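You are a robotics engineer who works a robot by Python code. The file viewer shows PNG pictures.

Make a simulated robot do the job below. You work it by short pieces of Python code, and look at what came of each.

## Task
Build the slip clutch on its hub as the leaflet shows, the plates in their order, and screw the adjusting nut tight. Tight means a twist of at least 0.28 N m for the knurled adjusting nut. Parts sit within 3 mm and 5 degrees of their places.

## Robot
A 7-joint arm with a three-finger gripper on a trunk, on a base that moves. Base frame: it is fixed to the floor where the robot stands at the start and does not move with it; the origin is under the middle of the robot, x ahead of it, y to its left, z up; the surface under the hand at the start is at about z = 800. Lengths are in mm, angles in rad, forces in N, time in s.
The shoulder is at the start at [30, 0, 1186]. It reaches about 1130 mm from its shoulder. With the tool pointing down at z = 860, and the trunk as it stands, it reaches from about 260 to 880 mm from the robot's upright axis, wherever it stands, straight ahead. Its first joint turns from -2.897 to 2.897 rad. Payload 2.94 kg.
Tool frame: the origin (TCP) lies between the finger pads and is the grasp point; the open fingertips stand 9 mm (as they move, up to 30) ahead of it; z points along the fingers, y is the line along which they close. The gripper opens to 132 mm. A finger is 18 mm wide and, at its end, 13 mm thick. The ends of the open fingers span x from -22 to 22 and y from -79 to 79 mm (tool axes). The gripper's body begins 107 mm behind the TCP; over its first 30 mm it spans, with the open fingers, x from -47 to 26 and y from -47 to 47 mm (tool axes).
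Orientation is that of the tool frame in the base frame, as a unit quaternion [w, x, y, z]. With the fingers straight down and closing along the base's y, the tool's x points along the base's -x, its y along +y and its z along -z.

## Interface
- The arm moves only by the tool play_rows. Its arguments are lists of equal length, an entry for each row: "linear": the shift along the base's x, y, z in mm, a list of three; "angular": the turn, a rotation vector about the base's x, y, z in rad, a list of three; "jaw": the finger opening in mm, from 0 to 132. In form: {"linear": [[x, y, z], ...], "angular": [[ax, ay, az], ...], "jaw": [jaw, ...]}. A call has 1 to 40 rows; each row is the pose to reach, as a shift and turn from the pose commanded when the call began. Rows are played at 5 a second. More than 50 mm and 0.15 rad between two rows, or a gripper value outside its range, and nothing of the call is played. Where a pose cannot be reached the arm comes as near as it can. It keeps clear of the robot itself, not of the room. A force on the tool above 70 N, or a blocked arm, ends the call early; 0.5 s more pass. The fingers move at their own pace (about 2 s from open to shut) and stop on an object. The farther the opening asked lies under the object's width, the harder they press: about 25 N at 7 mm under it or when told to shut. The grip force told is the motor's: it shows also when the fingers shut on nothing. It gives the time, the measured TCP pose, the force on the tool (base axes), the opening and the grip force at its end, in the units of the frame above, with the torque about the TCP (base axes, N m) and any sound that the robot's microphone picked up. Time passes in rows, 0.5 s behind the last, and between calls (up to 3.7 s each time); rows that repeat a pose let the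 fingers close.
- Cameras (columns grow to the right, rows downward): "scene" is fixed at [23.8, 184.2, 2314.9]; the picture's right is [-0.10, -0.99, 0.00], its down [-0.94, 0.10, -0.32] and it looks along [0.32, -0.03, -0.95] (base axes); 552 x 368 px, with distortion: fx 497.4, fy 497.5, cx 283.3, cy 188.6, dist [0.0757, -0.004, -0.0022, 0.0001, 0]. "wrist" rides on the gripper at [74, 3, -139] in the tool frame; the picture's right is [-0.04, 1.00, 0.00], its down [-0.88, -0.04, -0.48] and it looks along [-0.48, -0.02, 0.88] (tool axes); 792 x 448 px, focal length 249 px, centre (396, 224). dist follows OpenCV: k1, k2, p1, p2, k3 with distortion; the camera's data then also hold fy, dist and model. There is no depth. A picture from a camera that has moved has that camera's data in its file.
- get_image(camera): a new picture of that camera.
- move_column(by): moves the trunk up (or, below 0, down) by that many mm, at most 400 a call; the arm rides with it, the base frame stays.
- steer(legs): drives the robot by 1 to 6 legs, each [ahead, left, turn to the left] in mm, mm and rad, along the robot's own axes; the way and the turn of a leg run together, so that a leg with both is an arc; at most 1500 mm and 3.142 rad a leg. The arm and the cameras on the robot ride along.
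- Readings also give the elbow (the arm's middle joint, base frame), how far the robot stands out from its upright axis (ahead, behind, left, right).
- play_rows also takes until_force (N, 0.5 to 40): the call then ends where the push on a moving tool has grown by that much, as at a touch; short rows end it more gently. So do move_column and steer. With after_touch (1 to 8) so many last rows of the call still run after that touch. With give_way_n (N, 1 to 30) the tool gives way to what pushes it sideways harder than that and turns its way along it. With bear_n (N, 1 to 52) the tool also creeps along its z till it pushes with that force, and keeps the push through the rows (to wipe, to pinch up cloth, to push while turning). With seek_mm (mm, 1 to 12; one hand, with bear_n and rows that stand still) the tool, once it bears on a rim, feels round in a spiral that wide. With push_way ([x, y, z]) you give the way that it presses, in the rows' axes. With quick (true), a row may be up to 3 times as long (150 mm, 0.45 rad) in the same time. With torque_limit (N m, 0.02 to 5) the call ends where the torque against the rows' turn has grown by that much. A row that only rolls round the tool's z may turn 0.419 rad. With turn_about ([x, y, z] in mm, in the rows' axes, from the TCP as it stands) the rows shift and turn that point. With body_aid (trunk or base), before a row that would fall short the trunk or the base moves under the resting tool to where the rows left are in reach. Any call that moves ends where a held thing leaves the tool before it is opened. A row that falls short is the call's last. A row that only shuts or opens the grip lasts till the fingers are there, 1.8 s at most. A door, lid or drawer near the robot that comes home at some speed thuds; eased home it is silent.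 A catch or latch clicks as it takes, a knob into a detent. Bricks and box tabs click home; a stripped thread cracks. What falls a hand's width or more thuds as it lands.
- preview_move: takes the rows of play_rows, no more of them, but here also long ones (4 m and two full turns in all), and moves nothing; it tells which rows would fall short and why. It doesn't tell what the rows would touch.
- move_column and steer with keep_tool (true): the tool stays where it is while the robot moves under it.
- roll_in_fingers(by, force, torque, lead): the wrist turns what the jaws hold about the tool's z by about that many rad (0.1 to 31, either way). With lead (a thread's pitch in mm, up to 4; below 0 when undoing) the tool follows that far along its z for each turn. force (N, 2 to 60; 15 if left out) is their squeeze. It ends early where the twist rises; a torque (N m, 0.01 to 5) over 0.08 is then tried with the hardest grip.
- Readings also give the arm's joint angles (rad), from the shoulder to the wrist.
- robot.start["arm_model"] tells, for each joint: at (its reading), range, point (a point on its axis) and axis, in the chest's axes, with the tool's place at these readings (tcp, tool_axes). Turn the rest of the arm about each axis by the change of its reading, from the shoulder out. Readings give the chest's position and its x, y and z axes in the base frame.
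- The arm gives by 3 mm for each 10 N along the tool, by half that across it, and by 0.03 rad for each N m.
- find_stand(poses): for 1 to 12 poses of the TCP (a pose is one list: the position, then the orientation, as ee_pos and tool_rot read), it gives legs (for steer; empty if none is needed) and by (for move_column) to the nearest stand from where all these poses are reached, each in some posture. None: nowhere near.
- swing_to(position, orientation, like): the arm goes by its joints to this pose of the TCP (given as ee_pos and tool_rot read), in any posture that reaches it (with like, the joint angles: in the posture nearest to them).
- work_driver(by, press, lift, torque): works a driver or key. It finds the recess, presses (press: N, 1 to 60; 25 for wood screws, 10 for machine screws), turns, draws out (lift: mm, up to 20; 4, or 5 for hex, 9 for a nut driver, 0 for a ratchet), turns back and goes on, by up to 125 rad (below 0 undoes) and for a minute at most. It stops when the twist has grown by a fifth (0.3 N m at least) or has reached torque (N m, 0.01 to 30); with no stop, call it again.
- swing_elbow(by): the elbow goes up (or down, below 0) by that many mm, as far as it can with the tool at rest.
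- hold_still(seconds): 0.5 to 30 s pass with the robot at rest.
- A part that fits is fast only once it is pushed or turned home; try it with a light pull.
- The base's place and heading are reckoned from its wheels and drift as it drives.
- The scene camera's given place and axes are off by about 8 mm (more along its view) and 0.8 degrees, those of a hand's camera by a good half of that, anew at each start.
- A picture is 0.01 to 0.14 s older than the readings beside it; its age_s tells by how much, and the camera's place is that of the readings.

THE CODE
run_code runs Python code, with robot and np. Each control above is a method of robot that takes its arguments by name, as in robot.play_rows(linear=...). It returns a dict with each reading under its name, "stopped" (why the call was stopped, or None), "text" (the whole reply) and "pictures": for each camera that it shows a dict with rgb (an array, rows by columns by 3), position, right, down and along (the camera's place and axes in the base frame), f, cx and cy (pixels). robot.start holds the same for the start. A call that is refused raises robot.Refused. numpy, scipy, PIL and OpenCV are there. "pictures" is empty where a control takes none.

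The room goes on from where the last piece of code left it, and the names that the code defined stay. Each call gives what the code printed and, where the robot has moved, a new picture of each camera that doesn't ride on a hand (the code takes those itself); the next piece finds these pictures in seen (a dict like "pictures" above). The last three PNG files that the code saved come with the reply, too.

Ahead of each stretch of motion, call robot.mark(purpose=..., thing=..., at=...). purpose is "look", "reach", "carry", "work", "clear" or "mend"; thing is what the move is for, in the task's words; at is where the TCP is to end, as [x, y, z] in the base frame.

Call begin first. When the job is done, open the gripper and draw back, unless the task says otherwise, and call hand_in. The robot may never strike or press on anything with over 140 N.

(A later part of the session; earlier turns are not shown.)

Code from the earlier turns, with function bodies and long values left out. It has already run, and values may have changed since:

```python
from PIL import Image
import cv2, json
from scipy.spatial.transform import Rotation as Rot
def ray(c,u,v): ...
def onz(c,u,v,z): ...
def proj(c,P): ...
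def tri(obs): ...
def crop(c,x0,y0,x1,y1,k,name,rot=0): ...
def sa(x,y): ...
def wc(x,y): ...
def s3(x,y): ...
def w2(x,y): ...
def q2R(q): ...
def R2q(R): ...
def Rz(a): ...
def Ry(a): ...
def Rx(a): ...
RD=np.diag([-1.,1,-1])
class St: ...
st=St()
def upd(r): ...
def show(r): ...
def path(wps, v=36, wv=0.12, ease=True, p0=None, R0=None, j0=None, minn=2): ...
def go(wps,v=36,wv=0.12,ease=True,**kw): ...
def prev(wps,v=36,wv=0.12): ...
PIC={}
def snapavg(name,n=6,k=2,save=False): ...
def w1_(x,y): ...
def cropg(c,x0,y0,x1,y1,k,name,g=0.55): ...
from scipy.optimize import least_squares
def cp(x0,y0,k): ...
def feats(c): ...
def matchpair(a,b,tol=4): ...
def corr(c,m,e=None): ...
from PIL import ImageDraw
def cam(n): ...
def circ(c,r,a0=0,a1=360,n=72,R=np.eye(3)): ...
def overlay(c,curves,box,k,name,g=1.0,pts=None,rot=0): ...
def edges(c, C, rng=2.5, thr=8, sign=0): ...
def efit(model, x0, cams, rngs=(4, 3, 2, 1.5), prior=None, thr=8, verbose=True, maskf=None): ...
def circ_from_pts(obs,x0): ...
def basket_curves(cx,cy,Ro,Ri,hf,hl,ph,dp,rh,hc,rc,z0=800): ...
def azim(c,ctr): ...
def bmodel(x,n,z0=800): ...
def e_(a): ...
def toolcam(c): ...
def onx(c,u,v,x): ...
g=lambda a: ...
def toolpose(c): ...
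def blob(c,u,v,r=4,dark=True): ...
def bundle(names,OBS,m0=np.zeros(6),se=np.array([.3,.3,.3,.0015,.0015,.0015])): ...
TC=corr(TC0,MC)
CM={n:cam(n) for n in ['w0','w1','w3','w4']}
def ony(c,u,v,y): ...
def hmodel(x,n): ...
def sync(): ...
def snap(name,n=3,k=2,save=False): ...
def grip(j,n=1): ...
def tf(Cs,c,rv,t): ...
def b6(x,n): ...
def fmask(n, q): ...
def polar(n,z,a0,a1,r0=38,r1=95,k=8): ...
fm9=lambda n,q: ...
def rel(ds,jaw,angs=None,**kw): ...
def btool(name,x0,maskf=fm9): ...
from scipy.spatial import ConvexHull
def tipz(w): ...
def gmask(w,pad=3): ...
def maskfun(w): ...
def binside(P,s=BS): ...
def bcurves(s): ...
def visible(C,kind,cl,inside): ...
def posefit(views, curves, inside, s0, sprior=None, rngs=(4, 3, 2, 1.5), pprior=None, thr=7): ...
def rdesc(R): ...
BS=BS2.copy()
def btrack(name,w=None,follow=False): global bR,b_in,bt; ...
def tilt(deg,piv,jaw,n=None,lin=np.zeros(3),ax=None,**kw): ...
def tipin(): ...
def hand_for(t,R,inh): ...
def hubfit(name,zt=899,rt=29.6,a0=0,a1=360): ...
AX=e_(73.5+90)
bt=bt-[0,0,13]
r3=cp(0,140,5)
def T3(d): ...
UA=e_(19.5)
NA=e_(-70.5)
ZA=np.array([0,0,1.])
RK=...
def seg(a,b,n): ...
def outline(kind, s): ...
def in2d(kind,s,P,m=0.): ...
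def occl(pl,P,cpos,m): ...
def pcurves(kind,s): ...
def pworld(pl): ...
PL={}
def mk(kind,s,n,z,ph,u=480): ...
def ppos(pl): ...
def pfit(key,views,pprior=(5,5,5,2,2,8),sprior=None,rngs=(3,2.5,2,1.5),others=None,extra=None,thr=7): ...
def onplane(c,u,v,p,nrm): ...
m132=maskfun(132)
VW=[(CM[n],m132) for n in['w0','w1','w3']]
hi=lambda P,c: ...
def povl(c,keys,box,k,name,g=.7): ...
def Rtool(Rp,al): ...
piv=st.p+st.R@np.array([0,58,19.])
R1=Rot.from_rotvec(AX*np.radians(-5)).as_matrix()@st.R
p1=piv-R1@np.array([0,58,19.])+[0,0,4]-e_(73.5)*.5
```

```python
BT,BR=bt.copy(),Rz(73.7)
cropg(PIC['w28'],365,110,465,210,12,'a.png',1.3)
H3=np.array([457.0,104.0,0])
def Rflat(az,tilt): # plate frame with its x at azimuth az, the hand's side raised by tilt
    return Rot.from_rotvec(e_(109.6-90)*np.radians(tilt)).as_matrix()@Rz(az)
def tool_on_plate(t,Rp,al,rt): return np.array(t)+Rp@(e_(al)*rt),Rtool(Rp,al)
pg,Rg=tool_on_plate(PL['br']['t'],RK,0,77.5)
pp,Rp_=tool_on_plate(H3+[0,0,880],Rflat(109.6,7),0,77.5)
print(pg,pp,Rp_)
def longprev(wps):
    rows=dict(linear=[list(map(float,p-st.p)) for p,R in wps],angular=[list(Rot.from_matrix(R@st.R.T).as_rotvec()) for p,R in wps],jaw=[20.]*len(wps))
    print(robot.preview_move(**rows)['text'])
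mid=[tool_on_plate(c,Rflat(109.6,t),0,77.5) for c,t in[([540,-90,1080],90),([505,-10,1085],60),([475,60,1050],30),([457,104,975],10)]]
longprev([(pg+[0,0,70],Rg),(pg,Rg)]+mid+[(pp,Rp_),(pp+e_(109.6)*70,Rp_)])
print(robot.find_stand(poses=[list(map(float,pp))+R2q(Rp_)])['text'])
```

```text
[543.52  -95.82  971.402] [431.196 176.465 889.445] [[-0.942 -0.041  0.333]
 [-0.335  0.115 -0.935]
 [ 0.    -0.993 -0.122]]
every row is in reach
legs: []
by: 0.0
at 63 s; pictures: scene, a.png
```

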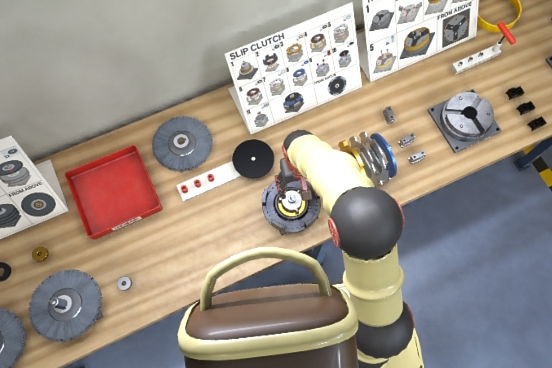

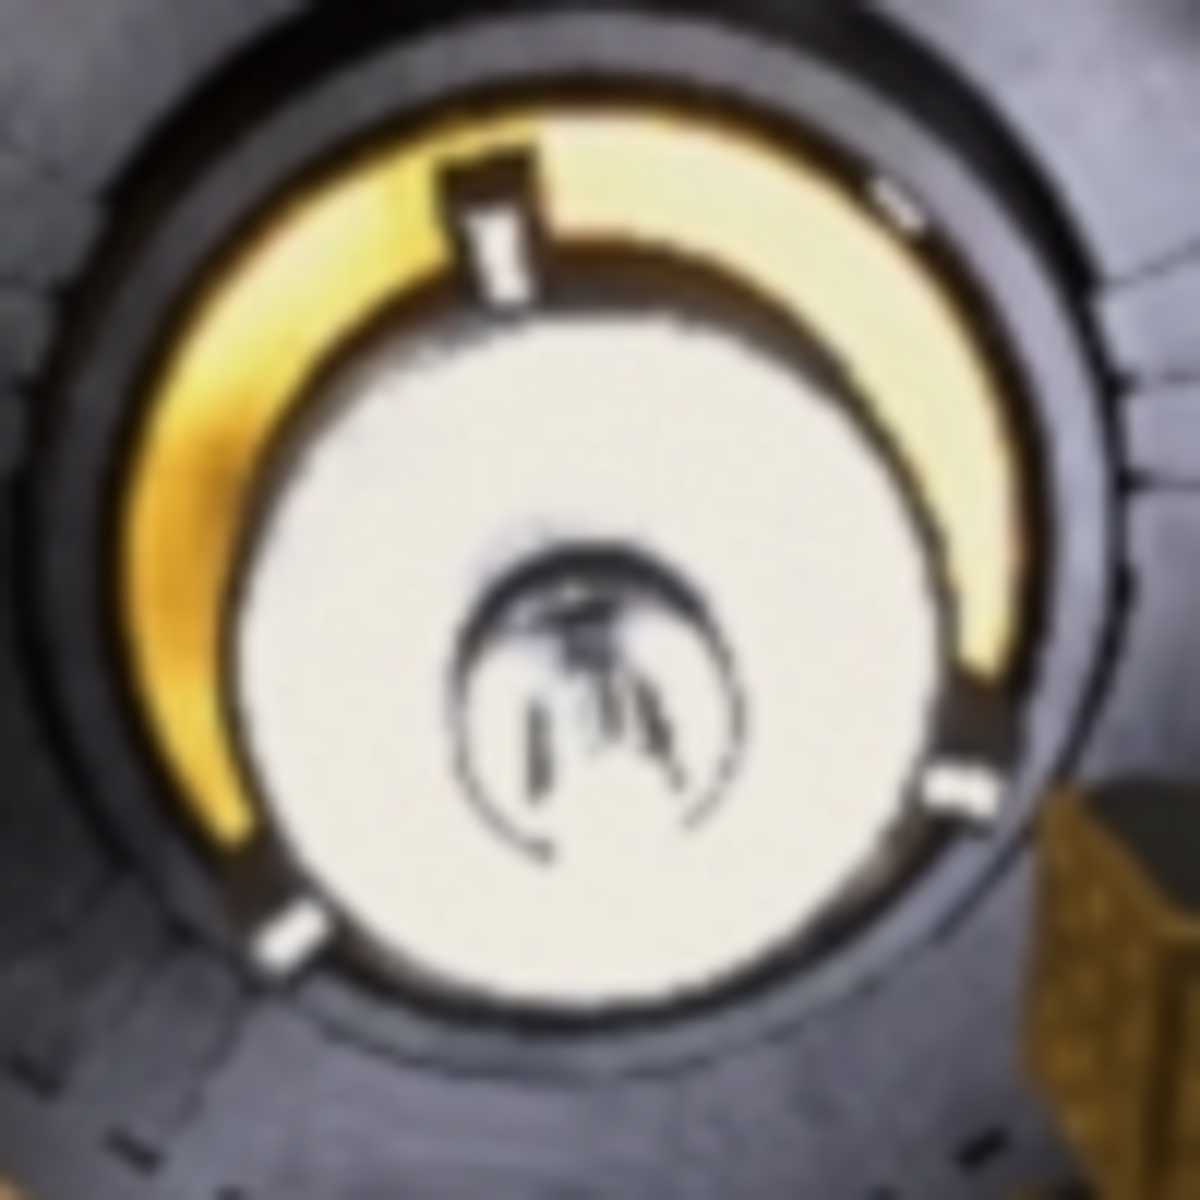

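```python
g=cp(365,110,12);c=CM['w28']
top=efit(lambda x,n:[circ([x[0],x[1],901],x[2])],[457,104,29],{'w28':c})
for uv,z in[((500,258),900),((962,790),900),((292,935),900),((437,160),870),((537,145),870),((570,237),870),((492,208),900)]:
    P=onz(c,*g(*uv),z)[:2]-BT[:2];print(np.hypot(*P).round(1),np.degrees(np.arctan2(P[1],P[0])).round(1)%360)
robot.mark(purpose='reach',thing='brass plate',at=pg.tolist())
go([([505,0,1045],Rz(15)@RD,50),(pg+[0,0,58],Rg,22)],v=32)
c=snap('w29',save=True)
```

```text
fit [456.537 104.011  29.334] n 72 med 0.14 sd [0.073 0.07  0.05 ]
34.9 200.0
33.6 80.2
34.2 318.1
39.9 205.7
39.1 193.0
31.3 188.9
38.7 199.7
t 65.8 stop None p [543.0, -95.2, 1032.2] q [-0.001, -0.166, 0.986, 0.001] F [0.1, 0.2, -0.5] T [-0.03, 0.0, 0.03] w 21.8 0.0 J [0.187, 0.216, 0.36, 1.813, 0.003, 0.75, -0.524]
    {"joints allow a turn about the tool's z of": [3.491, -2.443]}
w29 tcp [ 543.18   -96.191 1031.524] x [-0.945 -0.327  0.002] y [-0.327  0.945  0.   ] z [-0.002 -0.    -1.   ]
at 66 s; pictures: scene, w29.png
```

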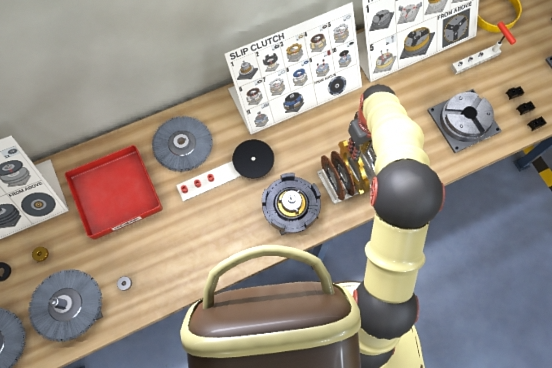

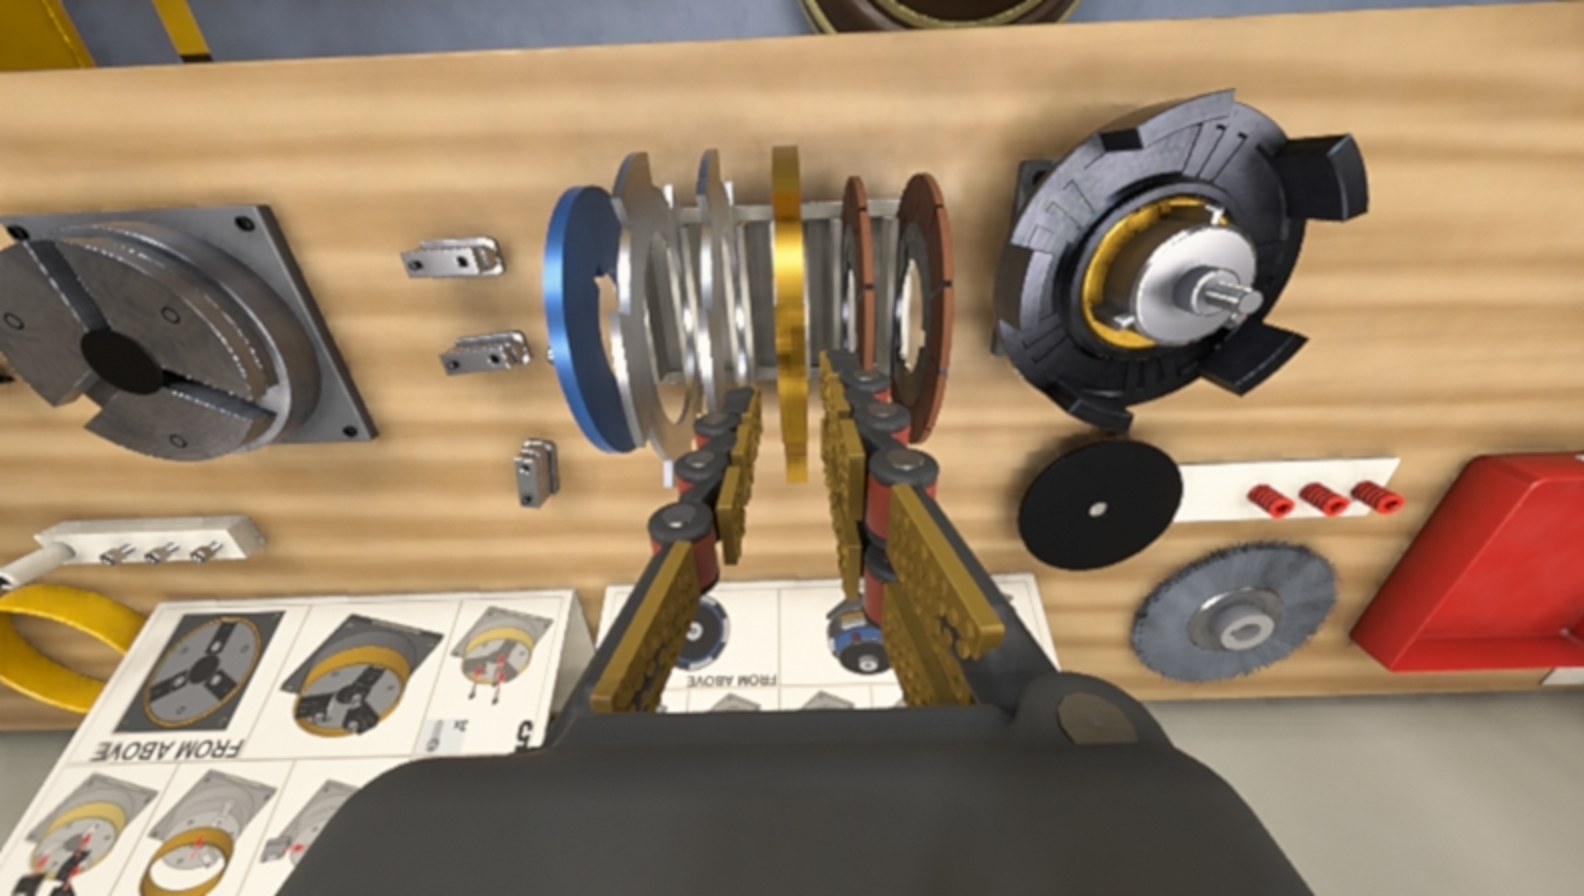

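```python
PL['s2']['s']=PL['s1']['s'].copy();PL['s2']['R']=RK.copy();PL['s2']['t']=UA*480.3+NA*340.5+ZA*894
PL['bl']['s'][1:4]=[41.5,6,33.2]
VW=[(CM[n],m132) for n in['w0','w1','w3']]+[(CM['w28'],maskfun(80)),(CM['w29'],maskfun(22))]
for k in PL: pfit(k,VW,sprior=[1,2,1,1,.5],extra=hi)
import copy
PL0=copy.deepcopy(PL)
print()
for k in PL: pfit(k,[VW[-1]],pprior=(2,2,3,.3,.3,.5),extra=hi)
povl(CM['w29'],list(PL),(260,60,490,260),6,'a.png')
for k in PL: print(k,st.R.T@(PL[k]['t']-st.p))
```

```text
f1 u 480.0 n 201.0 z 882.9 lean -0.72 yaw -0.03 ph -5.0 [73.886 38.874  5.599 32.254  4.404] n 760 med 0.38 sd [0.1  0.08 0.06 0.06 0.06 0.28]
f2 u 480.4 n 236.8 z 882.4 lean 0.19 yaw -0.12 ph -5.6 [74.498 40.56   5.684 33.253  3.873] n 494 med 0.25 sd [0.11 0.07 0.06 0.05 0.06 0.23]
br u 480.3 n 271.6 z 893.9 lean 0.25 yaw 0.05 ph 0.2 [88.664 74.463 20.007 53.805 12.469] n 594 med 0.26 sd [0.1  0.06 0.09 0.05 0.07 0.07]
s1 u 480.4 n 306.6 z 894.1 lean 0.32 yaw -0.11 ph 0.3 [88.651 74.522 20.163 52.994  4.324] n 476 med 0.29 sd [0.11 0.08 0.11 0.07 0.09 0.07]
s2 u 480.4 n 341.7 z 894.1 lean 0.42 yaw 0.04 ph 0.1 [88.777 74.761 20.337 53.641  4.394] n 559 med 0.24 sd [0.1  0.07 0.08 0.06 0.06 0.07]
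bl u 480.2 n 376.4 z 882.2 lean 0.07 yaw -0.49 ph -1.9 [74.82  33.918  6.537 34.033  8.084] n 308 med 0.15 sd [0.27 0.14 0.19 0.14 0.15 0.55]

f1 u 479.6 n 201.2 z 882.0 lean -0.26 yaw -0.36 ph -5.1 [73.886 38.874  5.599 32.254  4.404] n 169 med 0.2 sd [1.   0.18 0.24 0.11 0.12 0.43]
f2 u 480.2 n 236.7 z 882.0 lean 0.08 yaw -0.16 ph -5.3 [74.498 40.56   5.684 33.253  3.873] n 108 med 0.12 sd [1.67 0.26 0.21 0.13 0.12 0.66]
br u 479.8 n 270.8 z 882.5 lean -0.78 yaw -0.16 ph 0.5 [88.664 74.463 20.007 53.805 12.469] n 144 med 0.22 sd [1.64 1.18 0.12 0.07 0.09 0.91]
s1 u 480.6 n 306.9 z 892.5 lean 0.17 yaw -0.04 ph 0.4 [88.651 74.522 20.163 52.994  4.324] n 126 med 0.22 sd [2.67 0.19 0.37 0.11 0.1  0.36]
s2 u 480.3 n 342.6 z 891.3 lean 0.26 yaw 0.24 ph -0.1 [88.777 74.761 20.337 53.641  4.394] n 188 med 0.16 sd [0.61 0.12 0.21 0.08 0.09 0.15]
bl u 479.8 n 377.3 z 880.7 lean 0.15 yaw -0.15 ph -3.8 [74.82  33.918  6.537 34.033  8.084] n 163 med 0.13 sd [0.52 0.11 0.26 0.11 0.11 0.55]
f1 [  0.43   70.719 149.585]
f2 [ -0.427  35.189 149.569]
br [ -0.248   1.177 149.064]
s1 [ -1.246 -34.925 138.993]
s2 [ -1.235 -70.653 140.192]
bl [  -0.938 -105.355  150.76 ]
at 66 s; pictures: a.png
```

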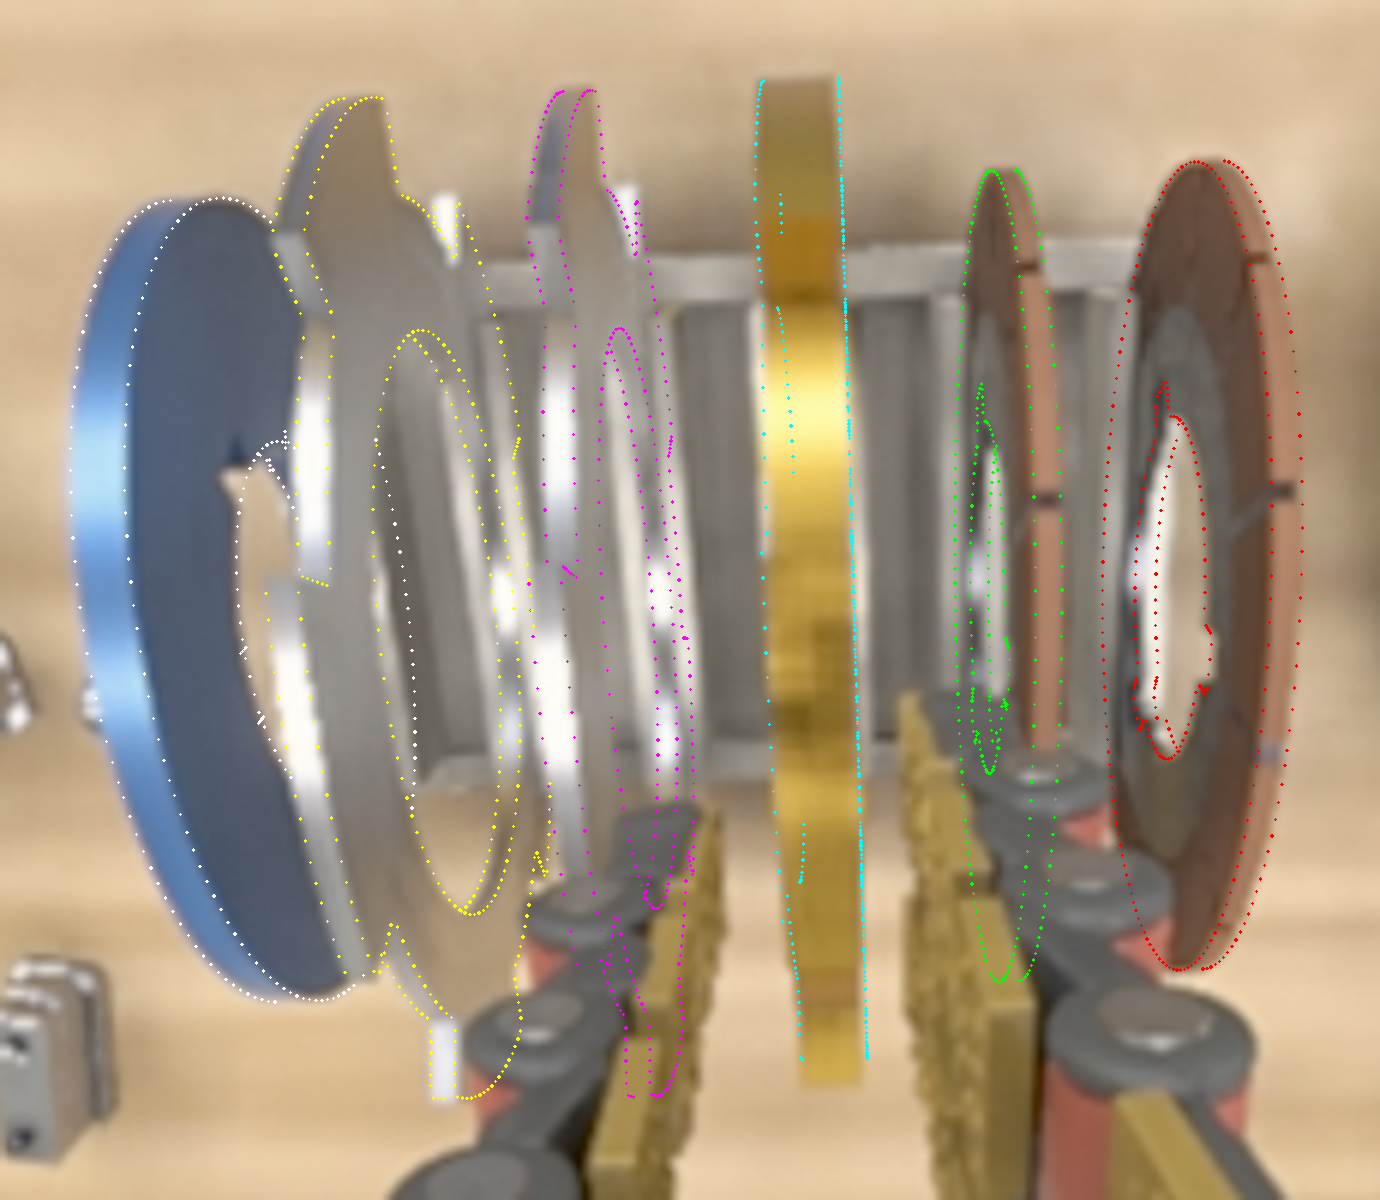

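```python
PL=copy.deepcopy(PL0)
cen=st.p+st.R@np.array([-.7,.4,138.7])
Rbr=RK@Rz(.2)
pg,Rg=tool_on_plate(cen,Rbr,0,76.5)
r=go([(pg+[0,0,45],Rg,18.5),(pg,Rg,18.5)],v=16)
c=snap('w30')
if abs(r['contact_force'][2])<3:
    grip(0);c=snap('w31')
    cropg(PIC['w31'],300,40,500,330,4,'a.png',.8)
print(st.R.T@(cen-st.p))
```

```text
t 67.3 stop None p [542.6, -94.5, 969.0] q [0.003, -0.171, 0.985, 0.003] F [0.5, 0.0, -0.7] T [-0.01, 0.01, 0.06] w 18.6 0.0 J [0.188, 0.284, 0.421, 1.81, 0.012, 0.62, -0.543]
    {"joints allow a turn about the tool's z of": [3.491, -2.443]}
w30 tcp [542.666 -94.982 968.272] x [-0.942 -0.336 -0.002] y [-0.336  0.942  0.004] z [ 0.001  0.004 -1.   ]
t 68.5 stop None p [542.8, -94.5, 968.6] q [0.003, -0.171, 0.985, 0.003] F [1.2, 0.7, -0.5] T [0.06, -0.01, -0.01] w 12.2 24.6 J [0.19, 0.286, 0.421, 1.808, 0.016, 0.621, -0.545]
    {'mean force': [0.47, 0.64, 0.27], "joints allow a turn about the tool's z of": [3.491, -2.443]}
w31 tcp [542.863 -95.029 967.845] x [-0.942 -0.336 -0.002] y [-0.336  0.942  0.005] z [ 0.     0.006 -1.   ]
[-0.12  -1.131 75.018]
at 68 s; pictures: scene, a.png
```

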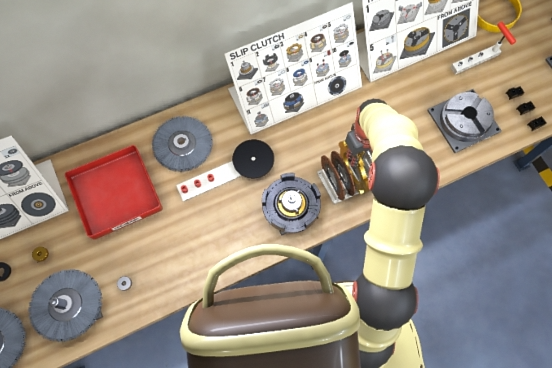

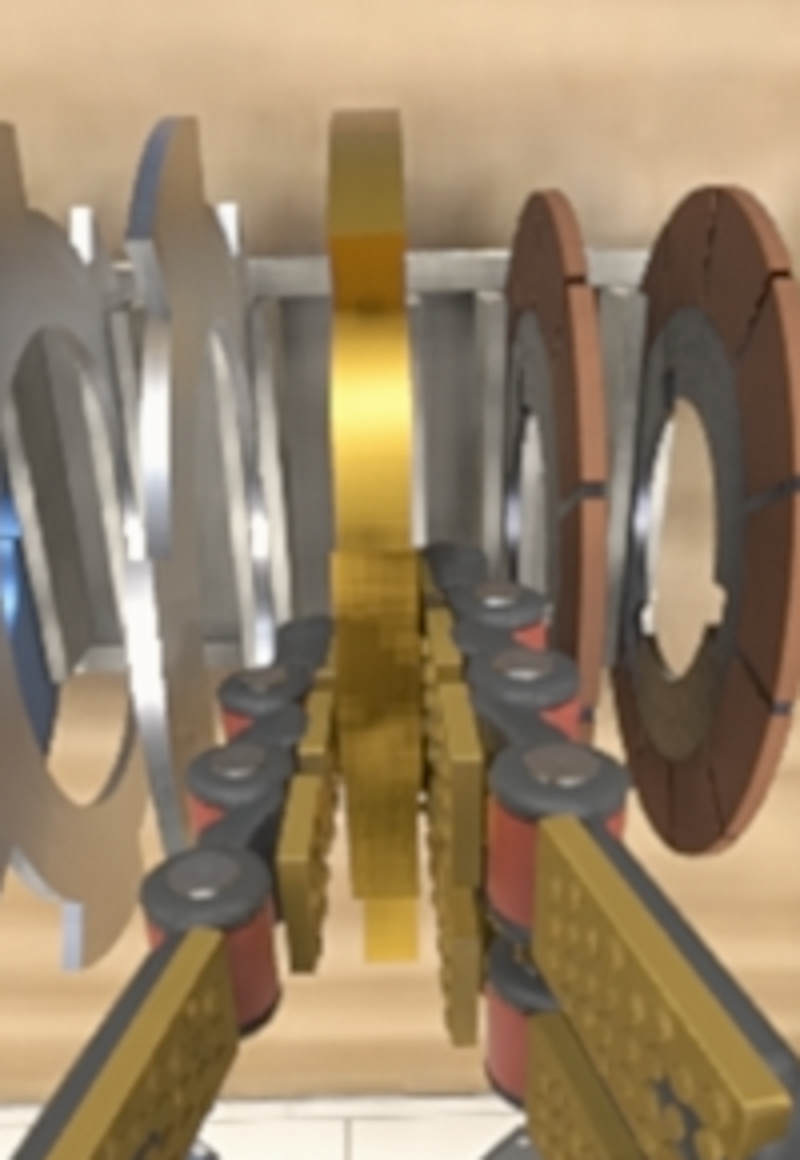

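```python
def tcam(name):
    d=dict(TC);d['rgb']=PIC[name]['rgb'];return d
def Rin(al): return np.array([e_(al+90),[0,0,-1],-e_(al)])   # plate axes in the tool frame
def tabfit(name,t0,s,angs=(92,52,20,-20,-52),ph0=0,show=None,rngs=(5,3,2)):
    c=tcam(name)
    def model(x,n):
        R=Rin(0)@Rz(x[2]);t=np.array([x[0],0,x[1]])
        return [(s[0]*e_(a-20+s[2] if (a+20)%72>36 else a+20-s[2])+np.linspace(-.3,.3,7)[:,None]*[0,0,s[4]])@R.T+t for a in angs]
    x=efit(model,[t0[0],t0[2],ph0],{name:c},rngs=rngs,prior=[3,3,2],thr=4)
    for a,C in zip(angs,model(x,0)):
        q,nn,ok=edges(c,C,2,4);print(a,ok.sum(),np.round(((proj(c,C)-q)*nn).sum(1)[ok].mean(),2) if ok.any() else None,end='; ')
    print()
    if show: overlay(c,model(x,0),(340,40,450,300),5,show,.8)
    return x
xi=tabfit('w31',[0,0,75.5],PL['br']['s'])
robot.mark(purpose='carry',thing='brass plate',at=[431,177,893])
rel([[0,0,z] for z in(4,10,20,35,52,70,86,98,106,110)],0)
c=snap('w32')
xi=tabfit('w32',[xi[0],0,xi[1]],PL['br']['s'],show='a.png')
```

```text
fit [ 0.223 74.819 -0.481] n 38 med 0.12 sd [0.068 0.14  0.095]
92 7 0.05; 52 7 -0.23; 20 7 0.52; -20 7 0.05; -52 7 -0.06; 
t 70.8 stop None p [544.2, -94.5, 1079.5] q [0.003, -0.171, 0.985, 0.003] F [0.9, 0.2, -11.0] T [0.04, -0.01, 0.0] w 11.6 24.7 J [0.19, 0.161, 0.326, 1.803, 0.01, 0.845, -0.539]
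    {"joints allow a turn about the tool's z of": [3.491, -2.443]}
w32 tcp [ 544.285  -95.928 1079.844] x [-0.942 -0.336 -0.005] y [-0.336  0.942  0.003] z [ 0.003  0.005 -1.   ]
fit [ 0.252 75.25  -0.488] n 36 med 0.09 sd [0.063 0.14  0.089]
92 7 0.02; 52 7 -0.08; 20 5 0.02; -20 7 -0.0; -52 7 -0.04;
at 71 s; pictures: scene, a.png
```

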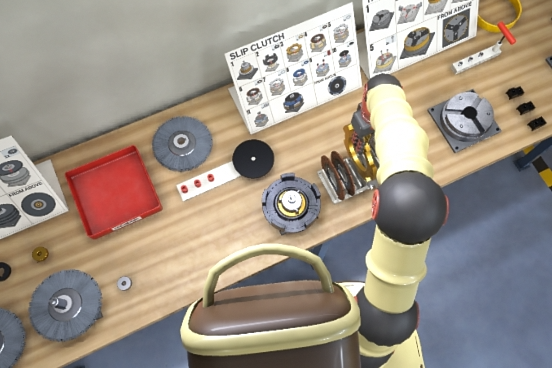

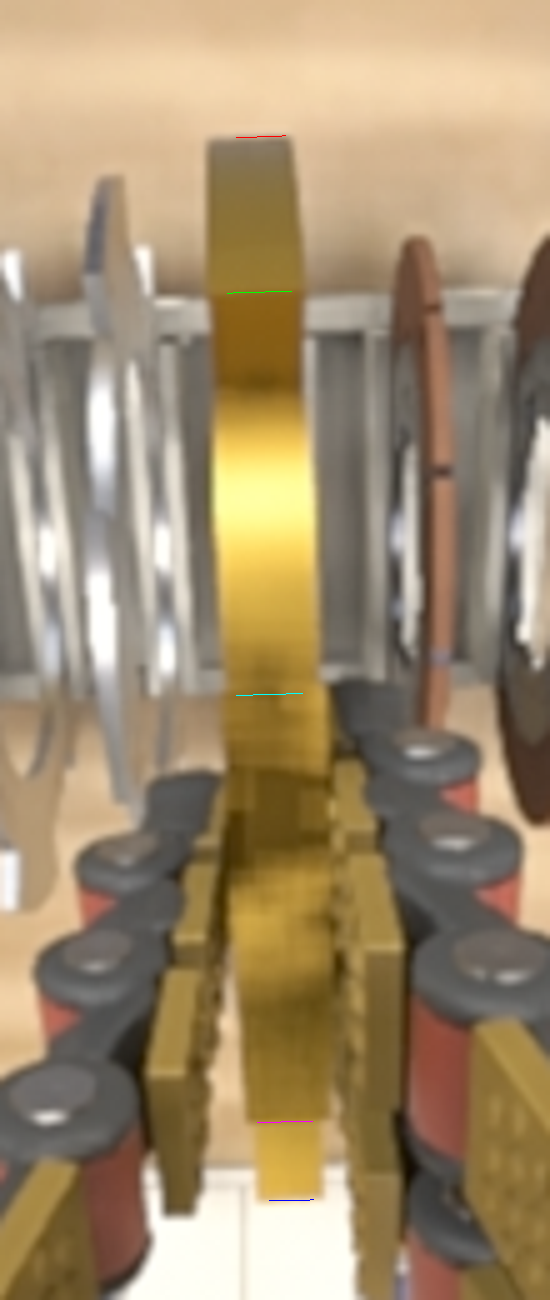

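```python
inh=(np.array([xi[0],0,xi[1]]),Rin(0)@Rz(xi[2]))
def wp(c,tilt,az=109.7,j=0): 
    p,R=hand_for(c,Rflat(az,tilt),inh);return (p,R,j)
go([wp([541,-90,1050],88),wp([522,-38,1072],65),wp([495,30,1052],42),wp([472,80,1012],22)],v=24,wv=.085)
c=snap('w33',save=True)
xi=tabfit('w33',inh[0],PL['br']['s'])
```

```text
t 75.5 stop None p [446.7, 145.6, 1039.6] q [0.097, -0.147, 0.823, -0.539] F [0.4, -0.3, -10.6] T [0.75, 0.24, 0.03] w 11.8 25.6 J [-0.85, 0.353, 0.586, 1.763, -0.962, 1.393, 1.187]
    {"joints allow a turn about the tool's z of": [1.92, -4.189]}
w33 tcp [ 446.757  144.836 1038.917] x [-0.939 -0.344 -0.   ] y [-0.136  0.371 -0.919] z [ 0.316 -0.863 -0.395]
fit [ 0.379 75.588 -0.018] n 38 med 0.16 sd [0.073 0.189 0.074]
92 7 0.04; 52 7 -0.98; 20 7 0.19; -20 7 -0.75; -52 7 0.07;
at 75 s; pictures: scene, w33.png
```

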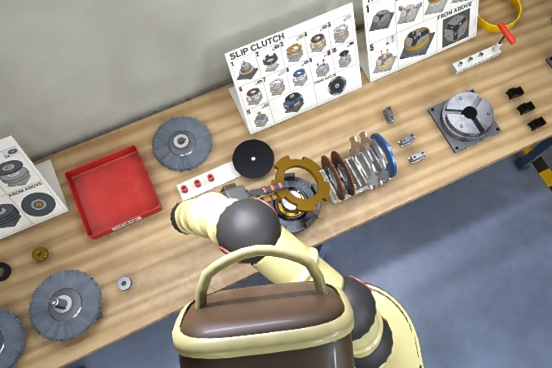

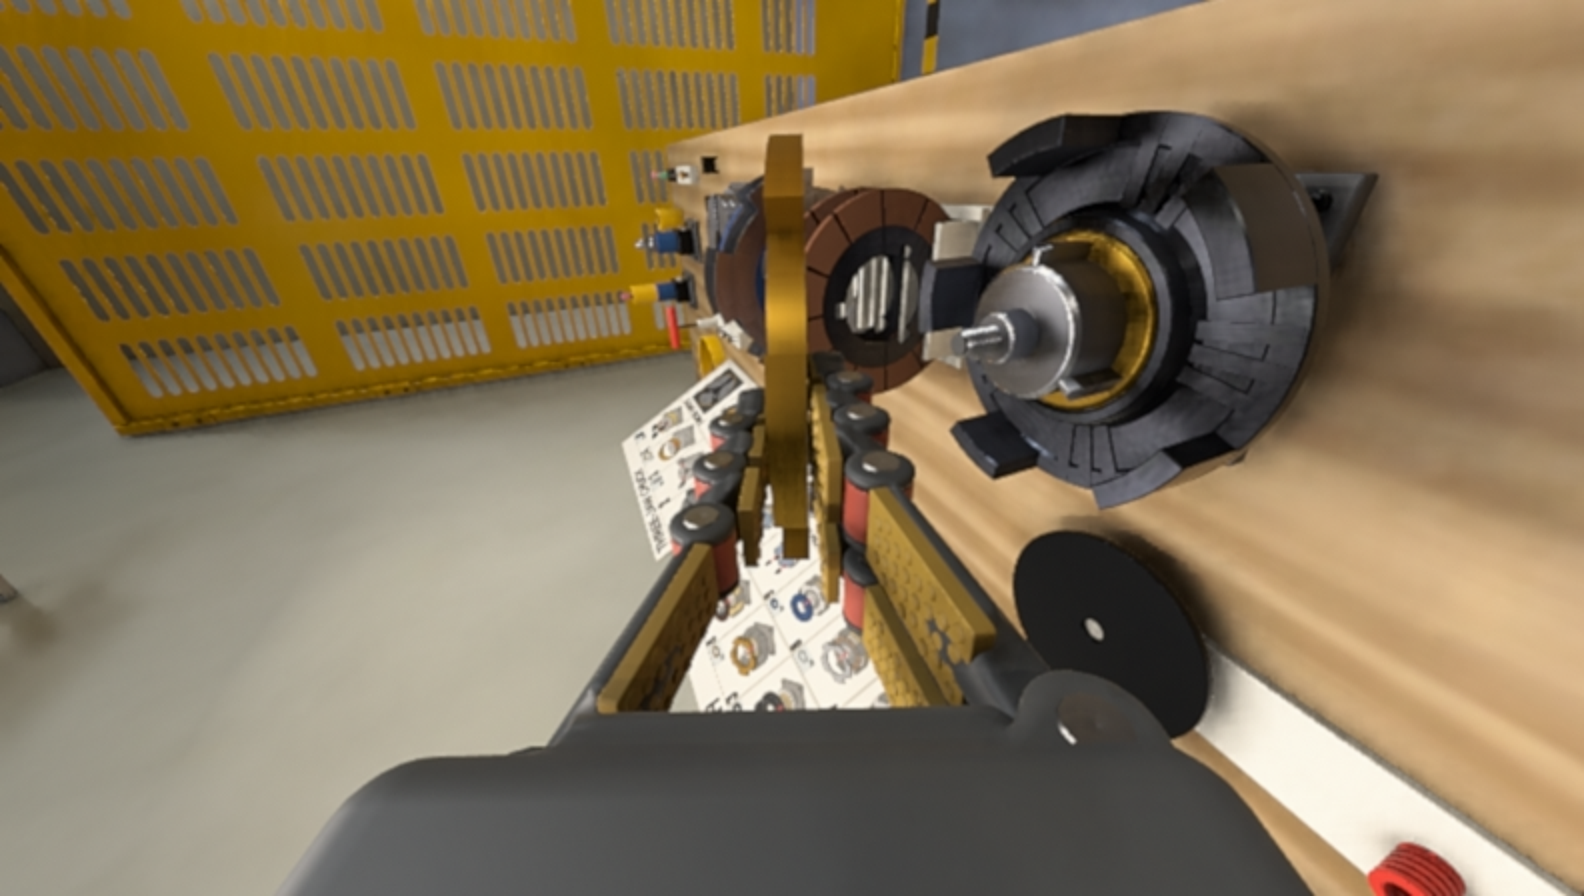

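```python
STACK=[0.]
def binside2(P):
    r=np.hypot(P[...,0],P[...,1]);z=P[...,2]
    return binside(P)|((r<43.2)&(z<20.5))|((r<34)&(z<52))|((r<13)&(z<65))|((r<7.5)&(z<92))|((r>52)&(r<89.3)&(z>10.5)&(z<STACK[0])&(abs((np.degrees(np.arctan2(P[...,1],P[...,0]))+36)%72-36)>15))|((r<76)&(z>10.5)&(z<STACK[0]))
def bcurves2(s):
    Ro,Ri,hl,dp,rh,hc,hf,rc,ht,rg,hg=s
    L=[(circ([0,0,0],Ro,n=160),'out_face'),(circ([0,0,ht],rc,n=90),'out_face')]
    for i in range(5):
        a=72*i
        L.append((circ([0,0,hl],Ro,a-dp+2,a+dp-2,12),'out_back'))
        L.append((circ([0,0,hl],Ri,a-dp+2,a+dp-2,12),'in_back'))
        L.append((circ([0,0,hf],Ro,a+dp+3,a+72-dp-3,16),'out_back'))
        for sg in(-1,1):
            L.append((np.array([0,0,hl])+np.linspace(Ri+2,Ro-2,5)[:,None]*e_(a+sg*dp),'any'))
            for rr in (Ri,Ro): L.append((rr*e_(a+sg*dp)+np.linspace(14,hl-3,8)[:,None]*ZA,'any'))
    return L
def platemask(w,tin,Rin_,Ro,t):
    m=gmask(w)
    C=np.vstack([circ([0,0,z],Ro) for z in(-t/2-1.5,t/2+3)])@Rin_.T+tin
    u=proj(TC,C);cv2.fillConvexPoly(m,np.round(u[ConvexHull(u).vertices]).astype(np.int32),1)
    return lambda n,q:m[np.clip(np.round(q[:,1]).astype(int),0,447),np.clip(np.round(q[:,0]).astype(int),0,791)]==0
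def bsee(name,mf,out=None,box=(380,20,700,280),pp=(3,3,3,.4,.4,1)):
    c=CM[name]
    Vv,_=posefit([[c,mf,BT.copy(),BR.copy()]],bcurves2,binside2,BS,rngs=(4,3,2,1.5),pprior=np.array(pp))
    t,R=Vv[0][2],Vv[0][3];print('basket seen at',t,rdesc(R))
    if out:
        cl=R.T@(c['position']-t);L=[]
        for C,k in bcurves2(BS): L+= [p[None]@R.T+t for p in C[visible(C,k,cl,binside2)]]
        overlay(c,L,box,5,out,.6)
    return t,R
def sagfit(name,tin,Rin_,Ro,t,rows=((50,150),)):
    # top and bottom outline of the plate, seen edge-on: offset along tool y and lean
    c=tcam(name)
    def model(x,n):
        R=Rx(x[1])@Rz(x[2])@Rin_;p=tin+[0,x[0],0]-(Rx(x[1])@np.array([0,0,1.])*0)
        return [circ([0,0,z],Ro,a0,a1,14)@R.T+p for z in(-x[3]/2,x[3]/2) for a0,a1 in((56,80),(-17,17))]
    return efit(model,[0,0,0,t],{name:c},rngs=(3,2,1.5),prior=[3,3,1,.5],thr=5)
mf=platemask(12,*inh,89,12)
t,R=bsee('w33',mf,'a.png')
sagfit('w33',*inh,88.7,12.2)
inh=(np.array([.3,0,75.4]),Rin(0)@Rz(-.4))
go([wp([460,99,985],10),wp([457,104,960],7.5),wp([457,104,917],7.5)],v=18,wv=.07)
c=snap('w34',save=True)
t,R=bsee('w34',mf,'b.png')
```

```text
n 285 med px 0.3
basket seen at [456.365 103.605 851.917] [ 0.104  0.361 73.527]
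fit [ 1.445 -1.55  -0.121 11.681] n 55 med 0.16 sd [0.401 0.28  0.172 0.086]
t 77.7 stop None p [432.0, 175.6, 928.0] q [0.118, -0.133, 0.736, -0.653] F [-0.1, -0.7, -10.7] T [0.82, 0.27, 0.01] w 11.8 25.5 J [-0.944, 0.756, 0.651, 1.496, -0.972, 1.58, 1.379]
    {"joints allow a turn about the tool's z of": [1.745, -4.363]}
w34 tcp [430.907 175.957 927.974] x [-0.937 -0.35  -0.002] y [-0.041  0.114 -0.993] z [ 0.348 -0.93  -0.121]
  n 123 med px 0.27
basket seen at [457.76  103.371 852.573] [-0.379  0.857 73.082]
at 78 s; pictures: scene, a.png, w34.png, b.png
```

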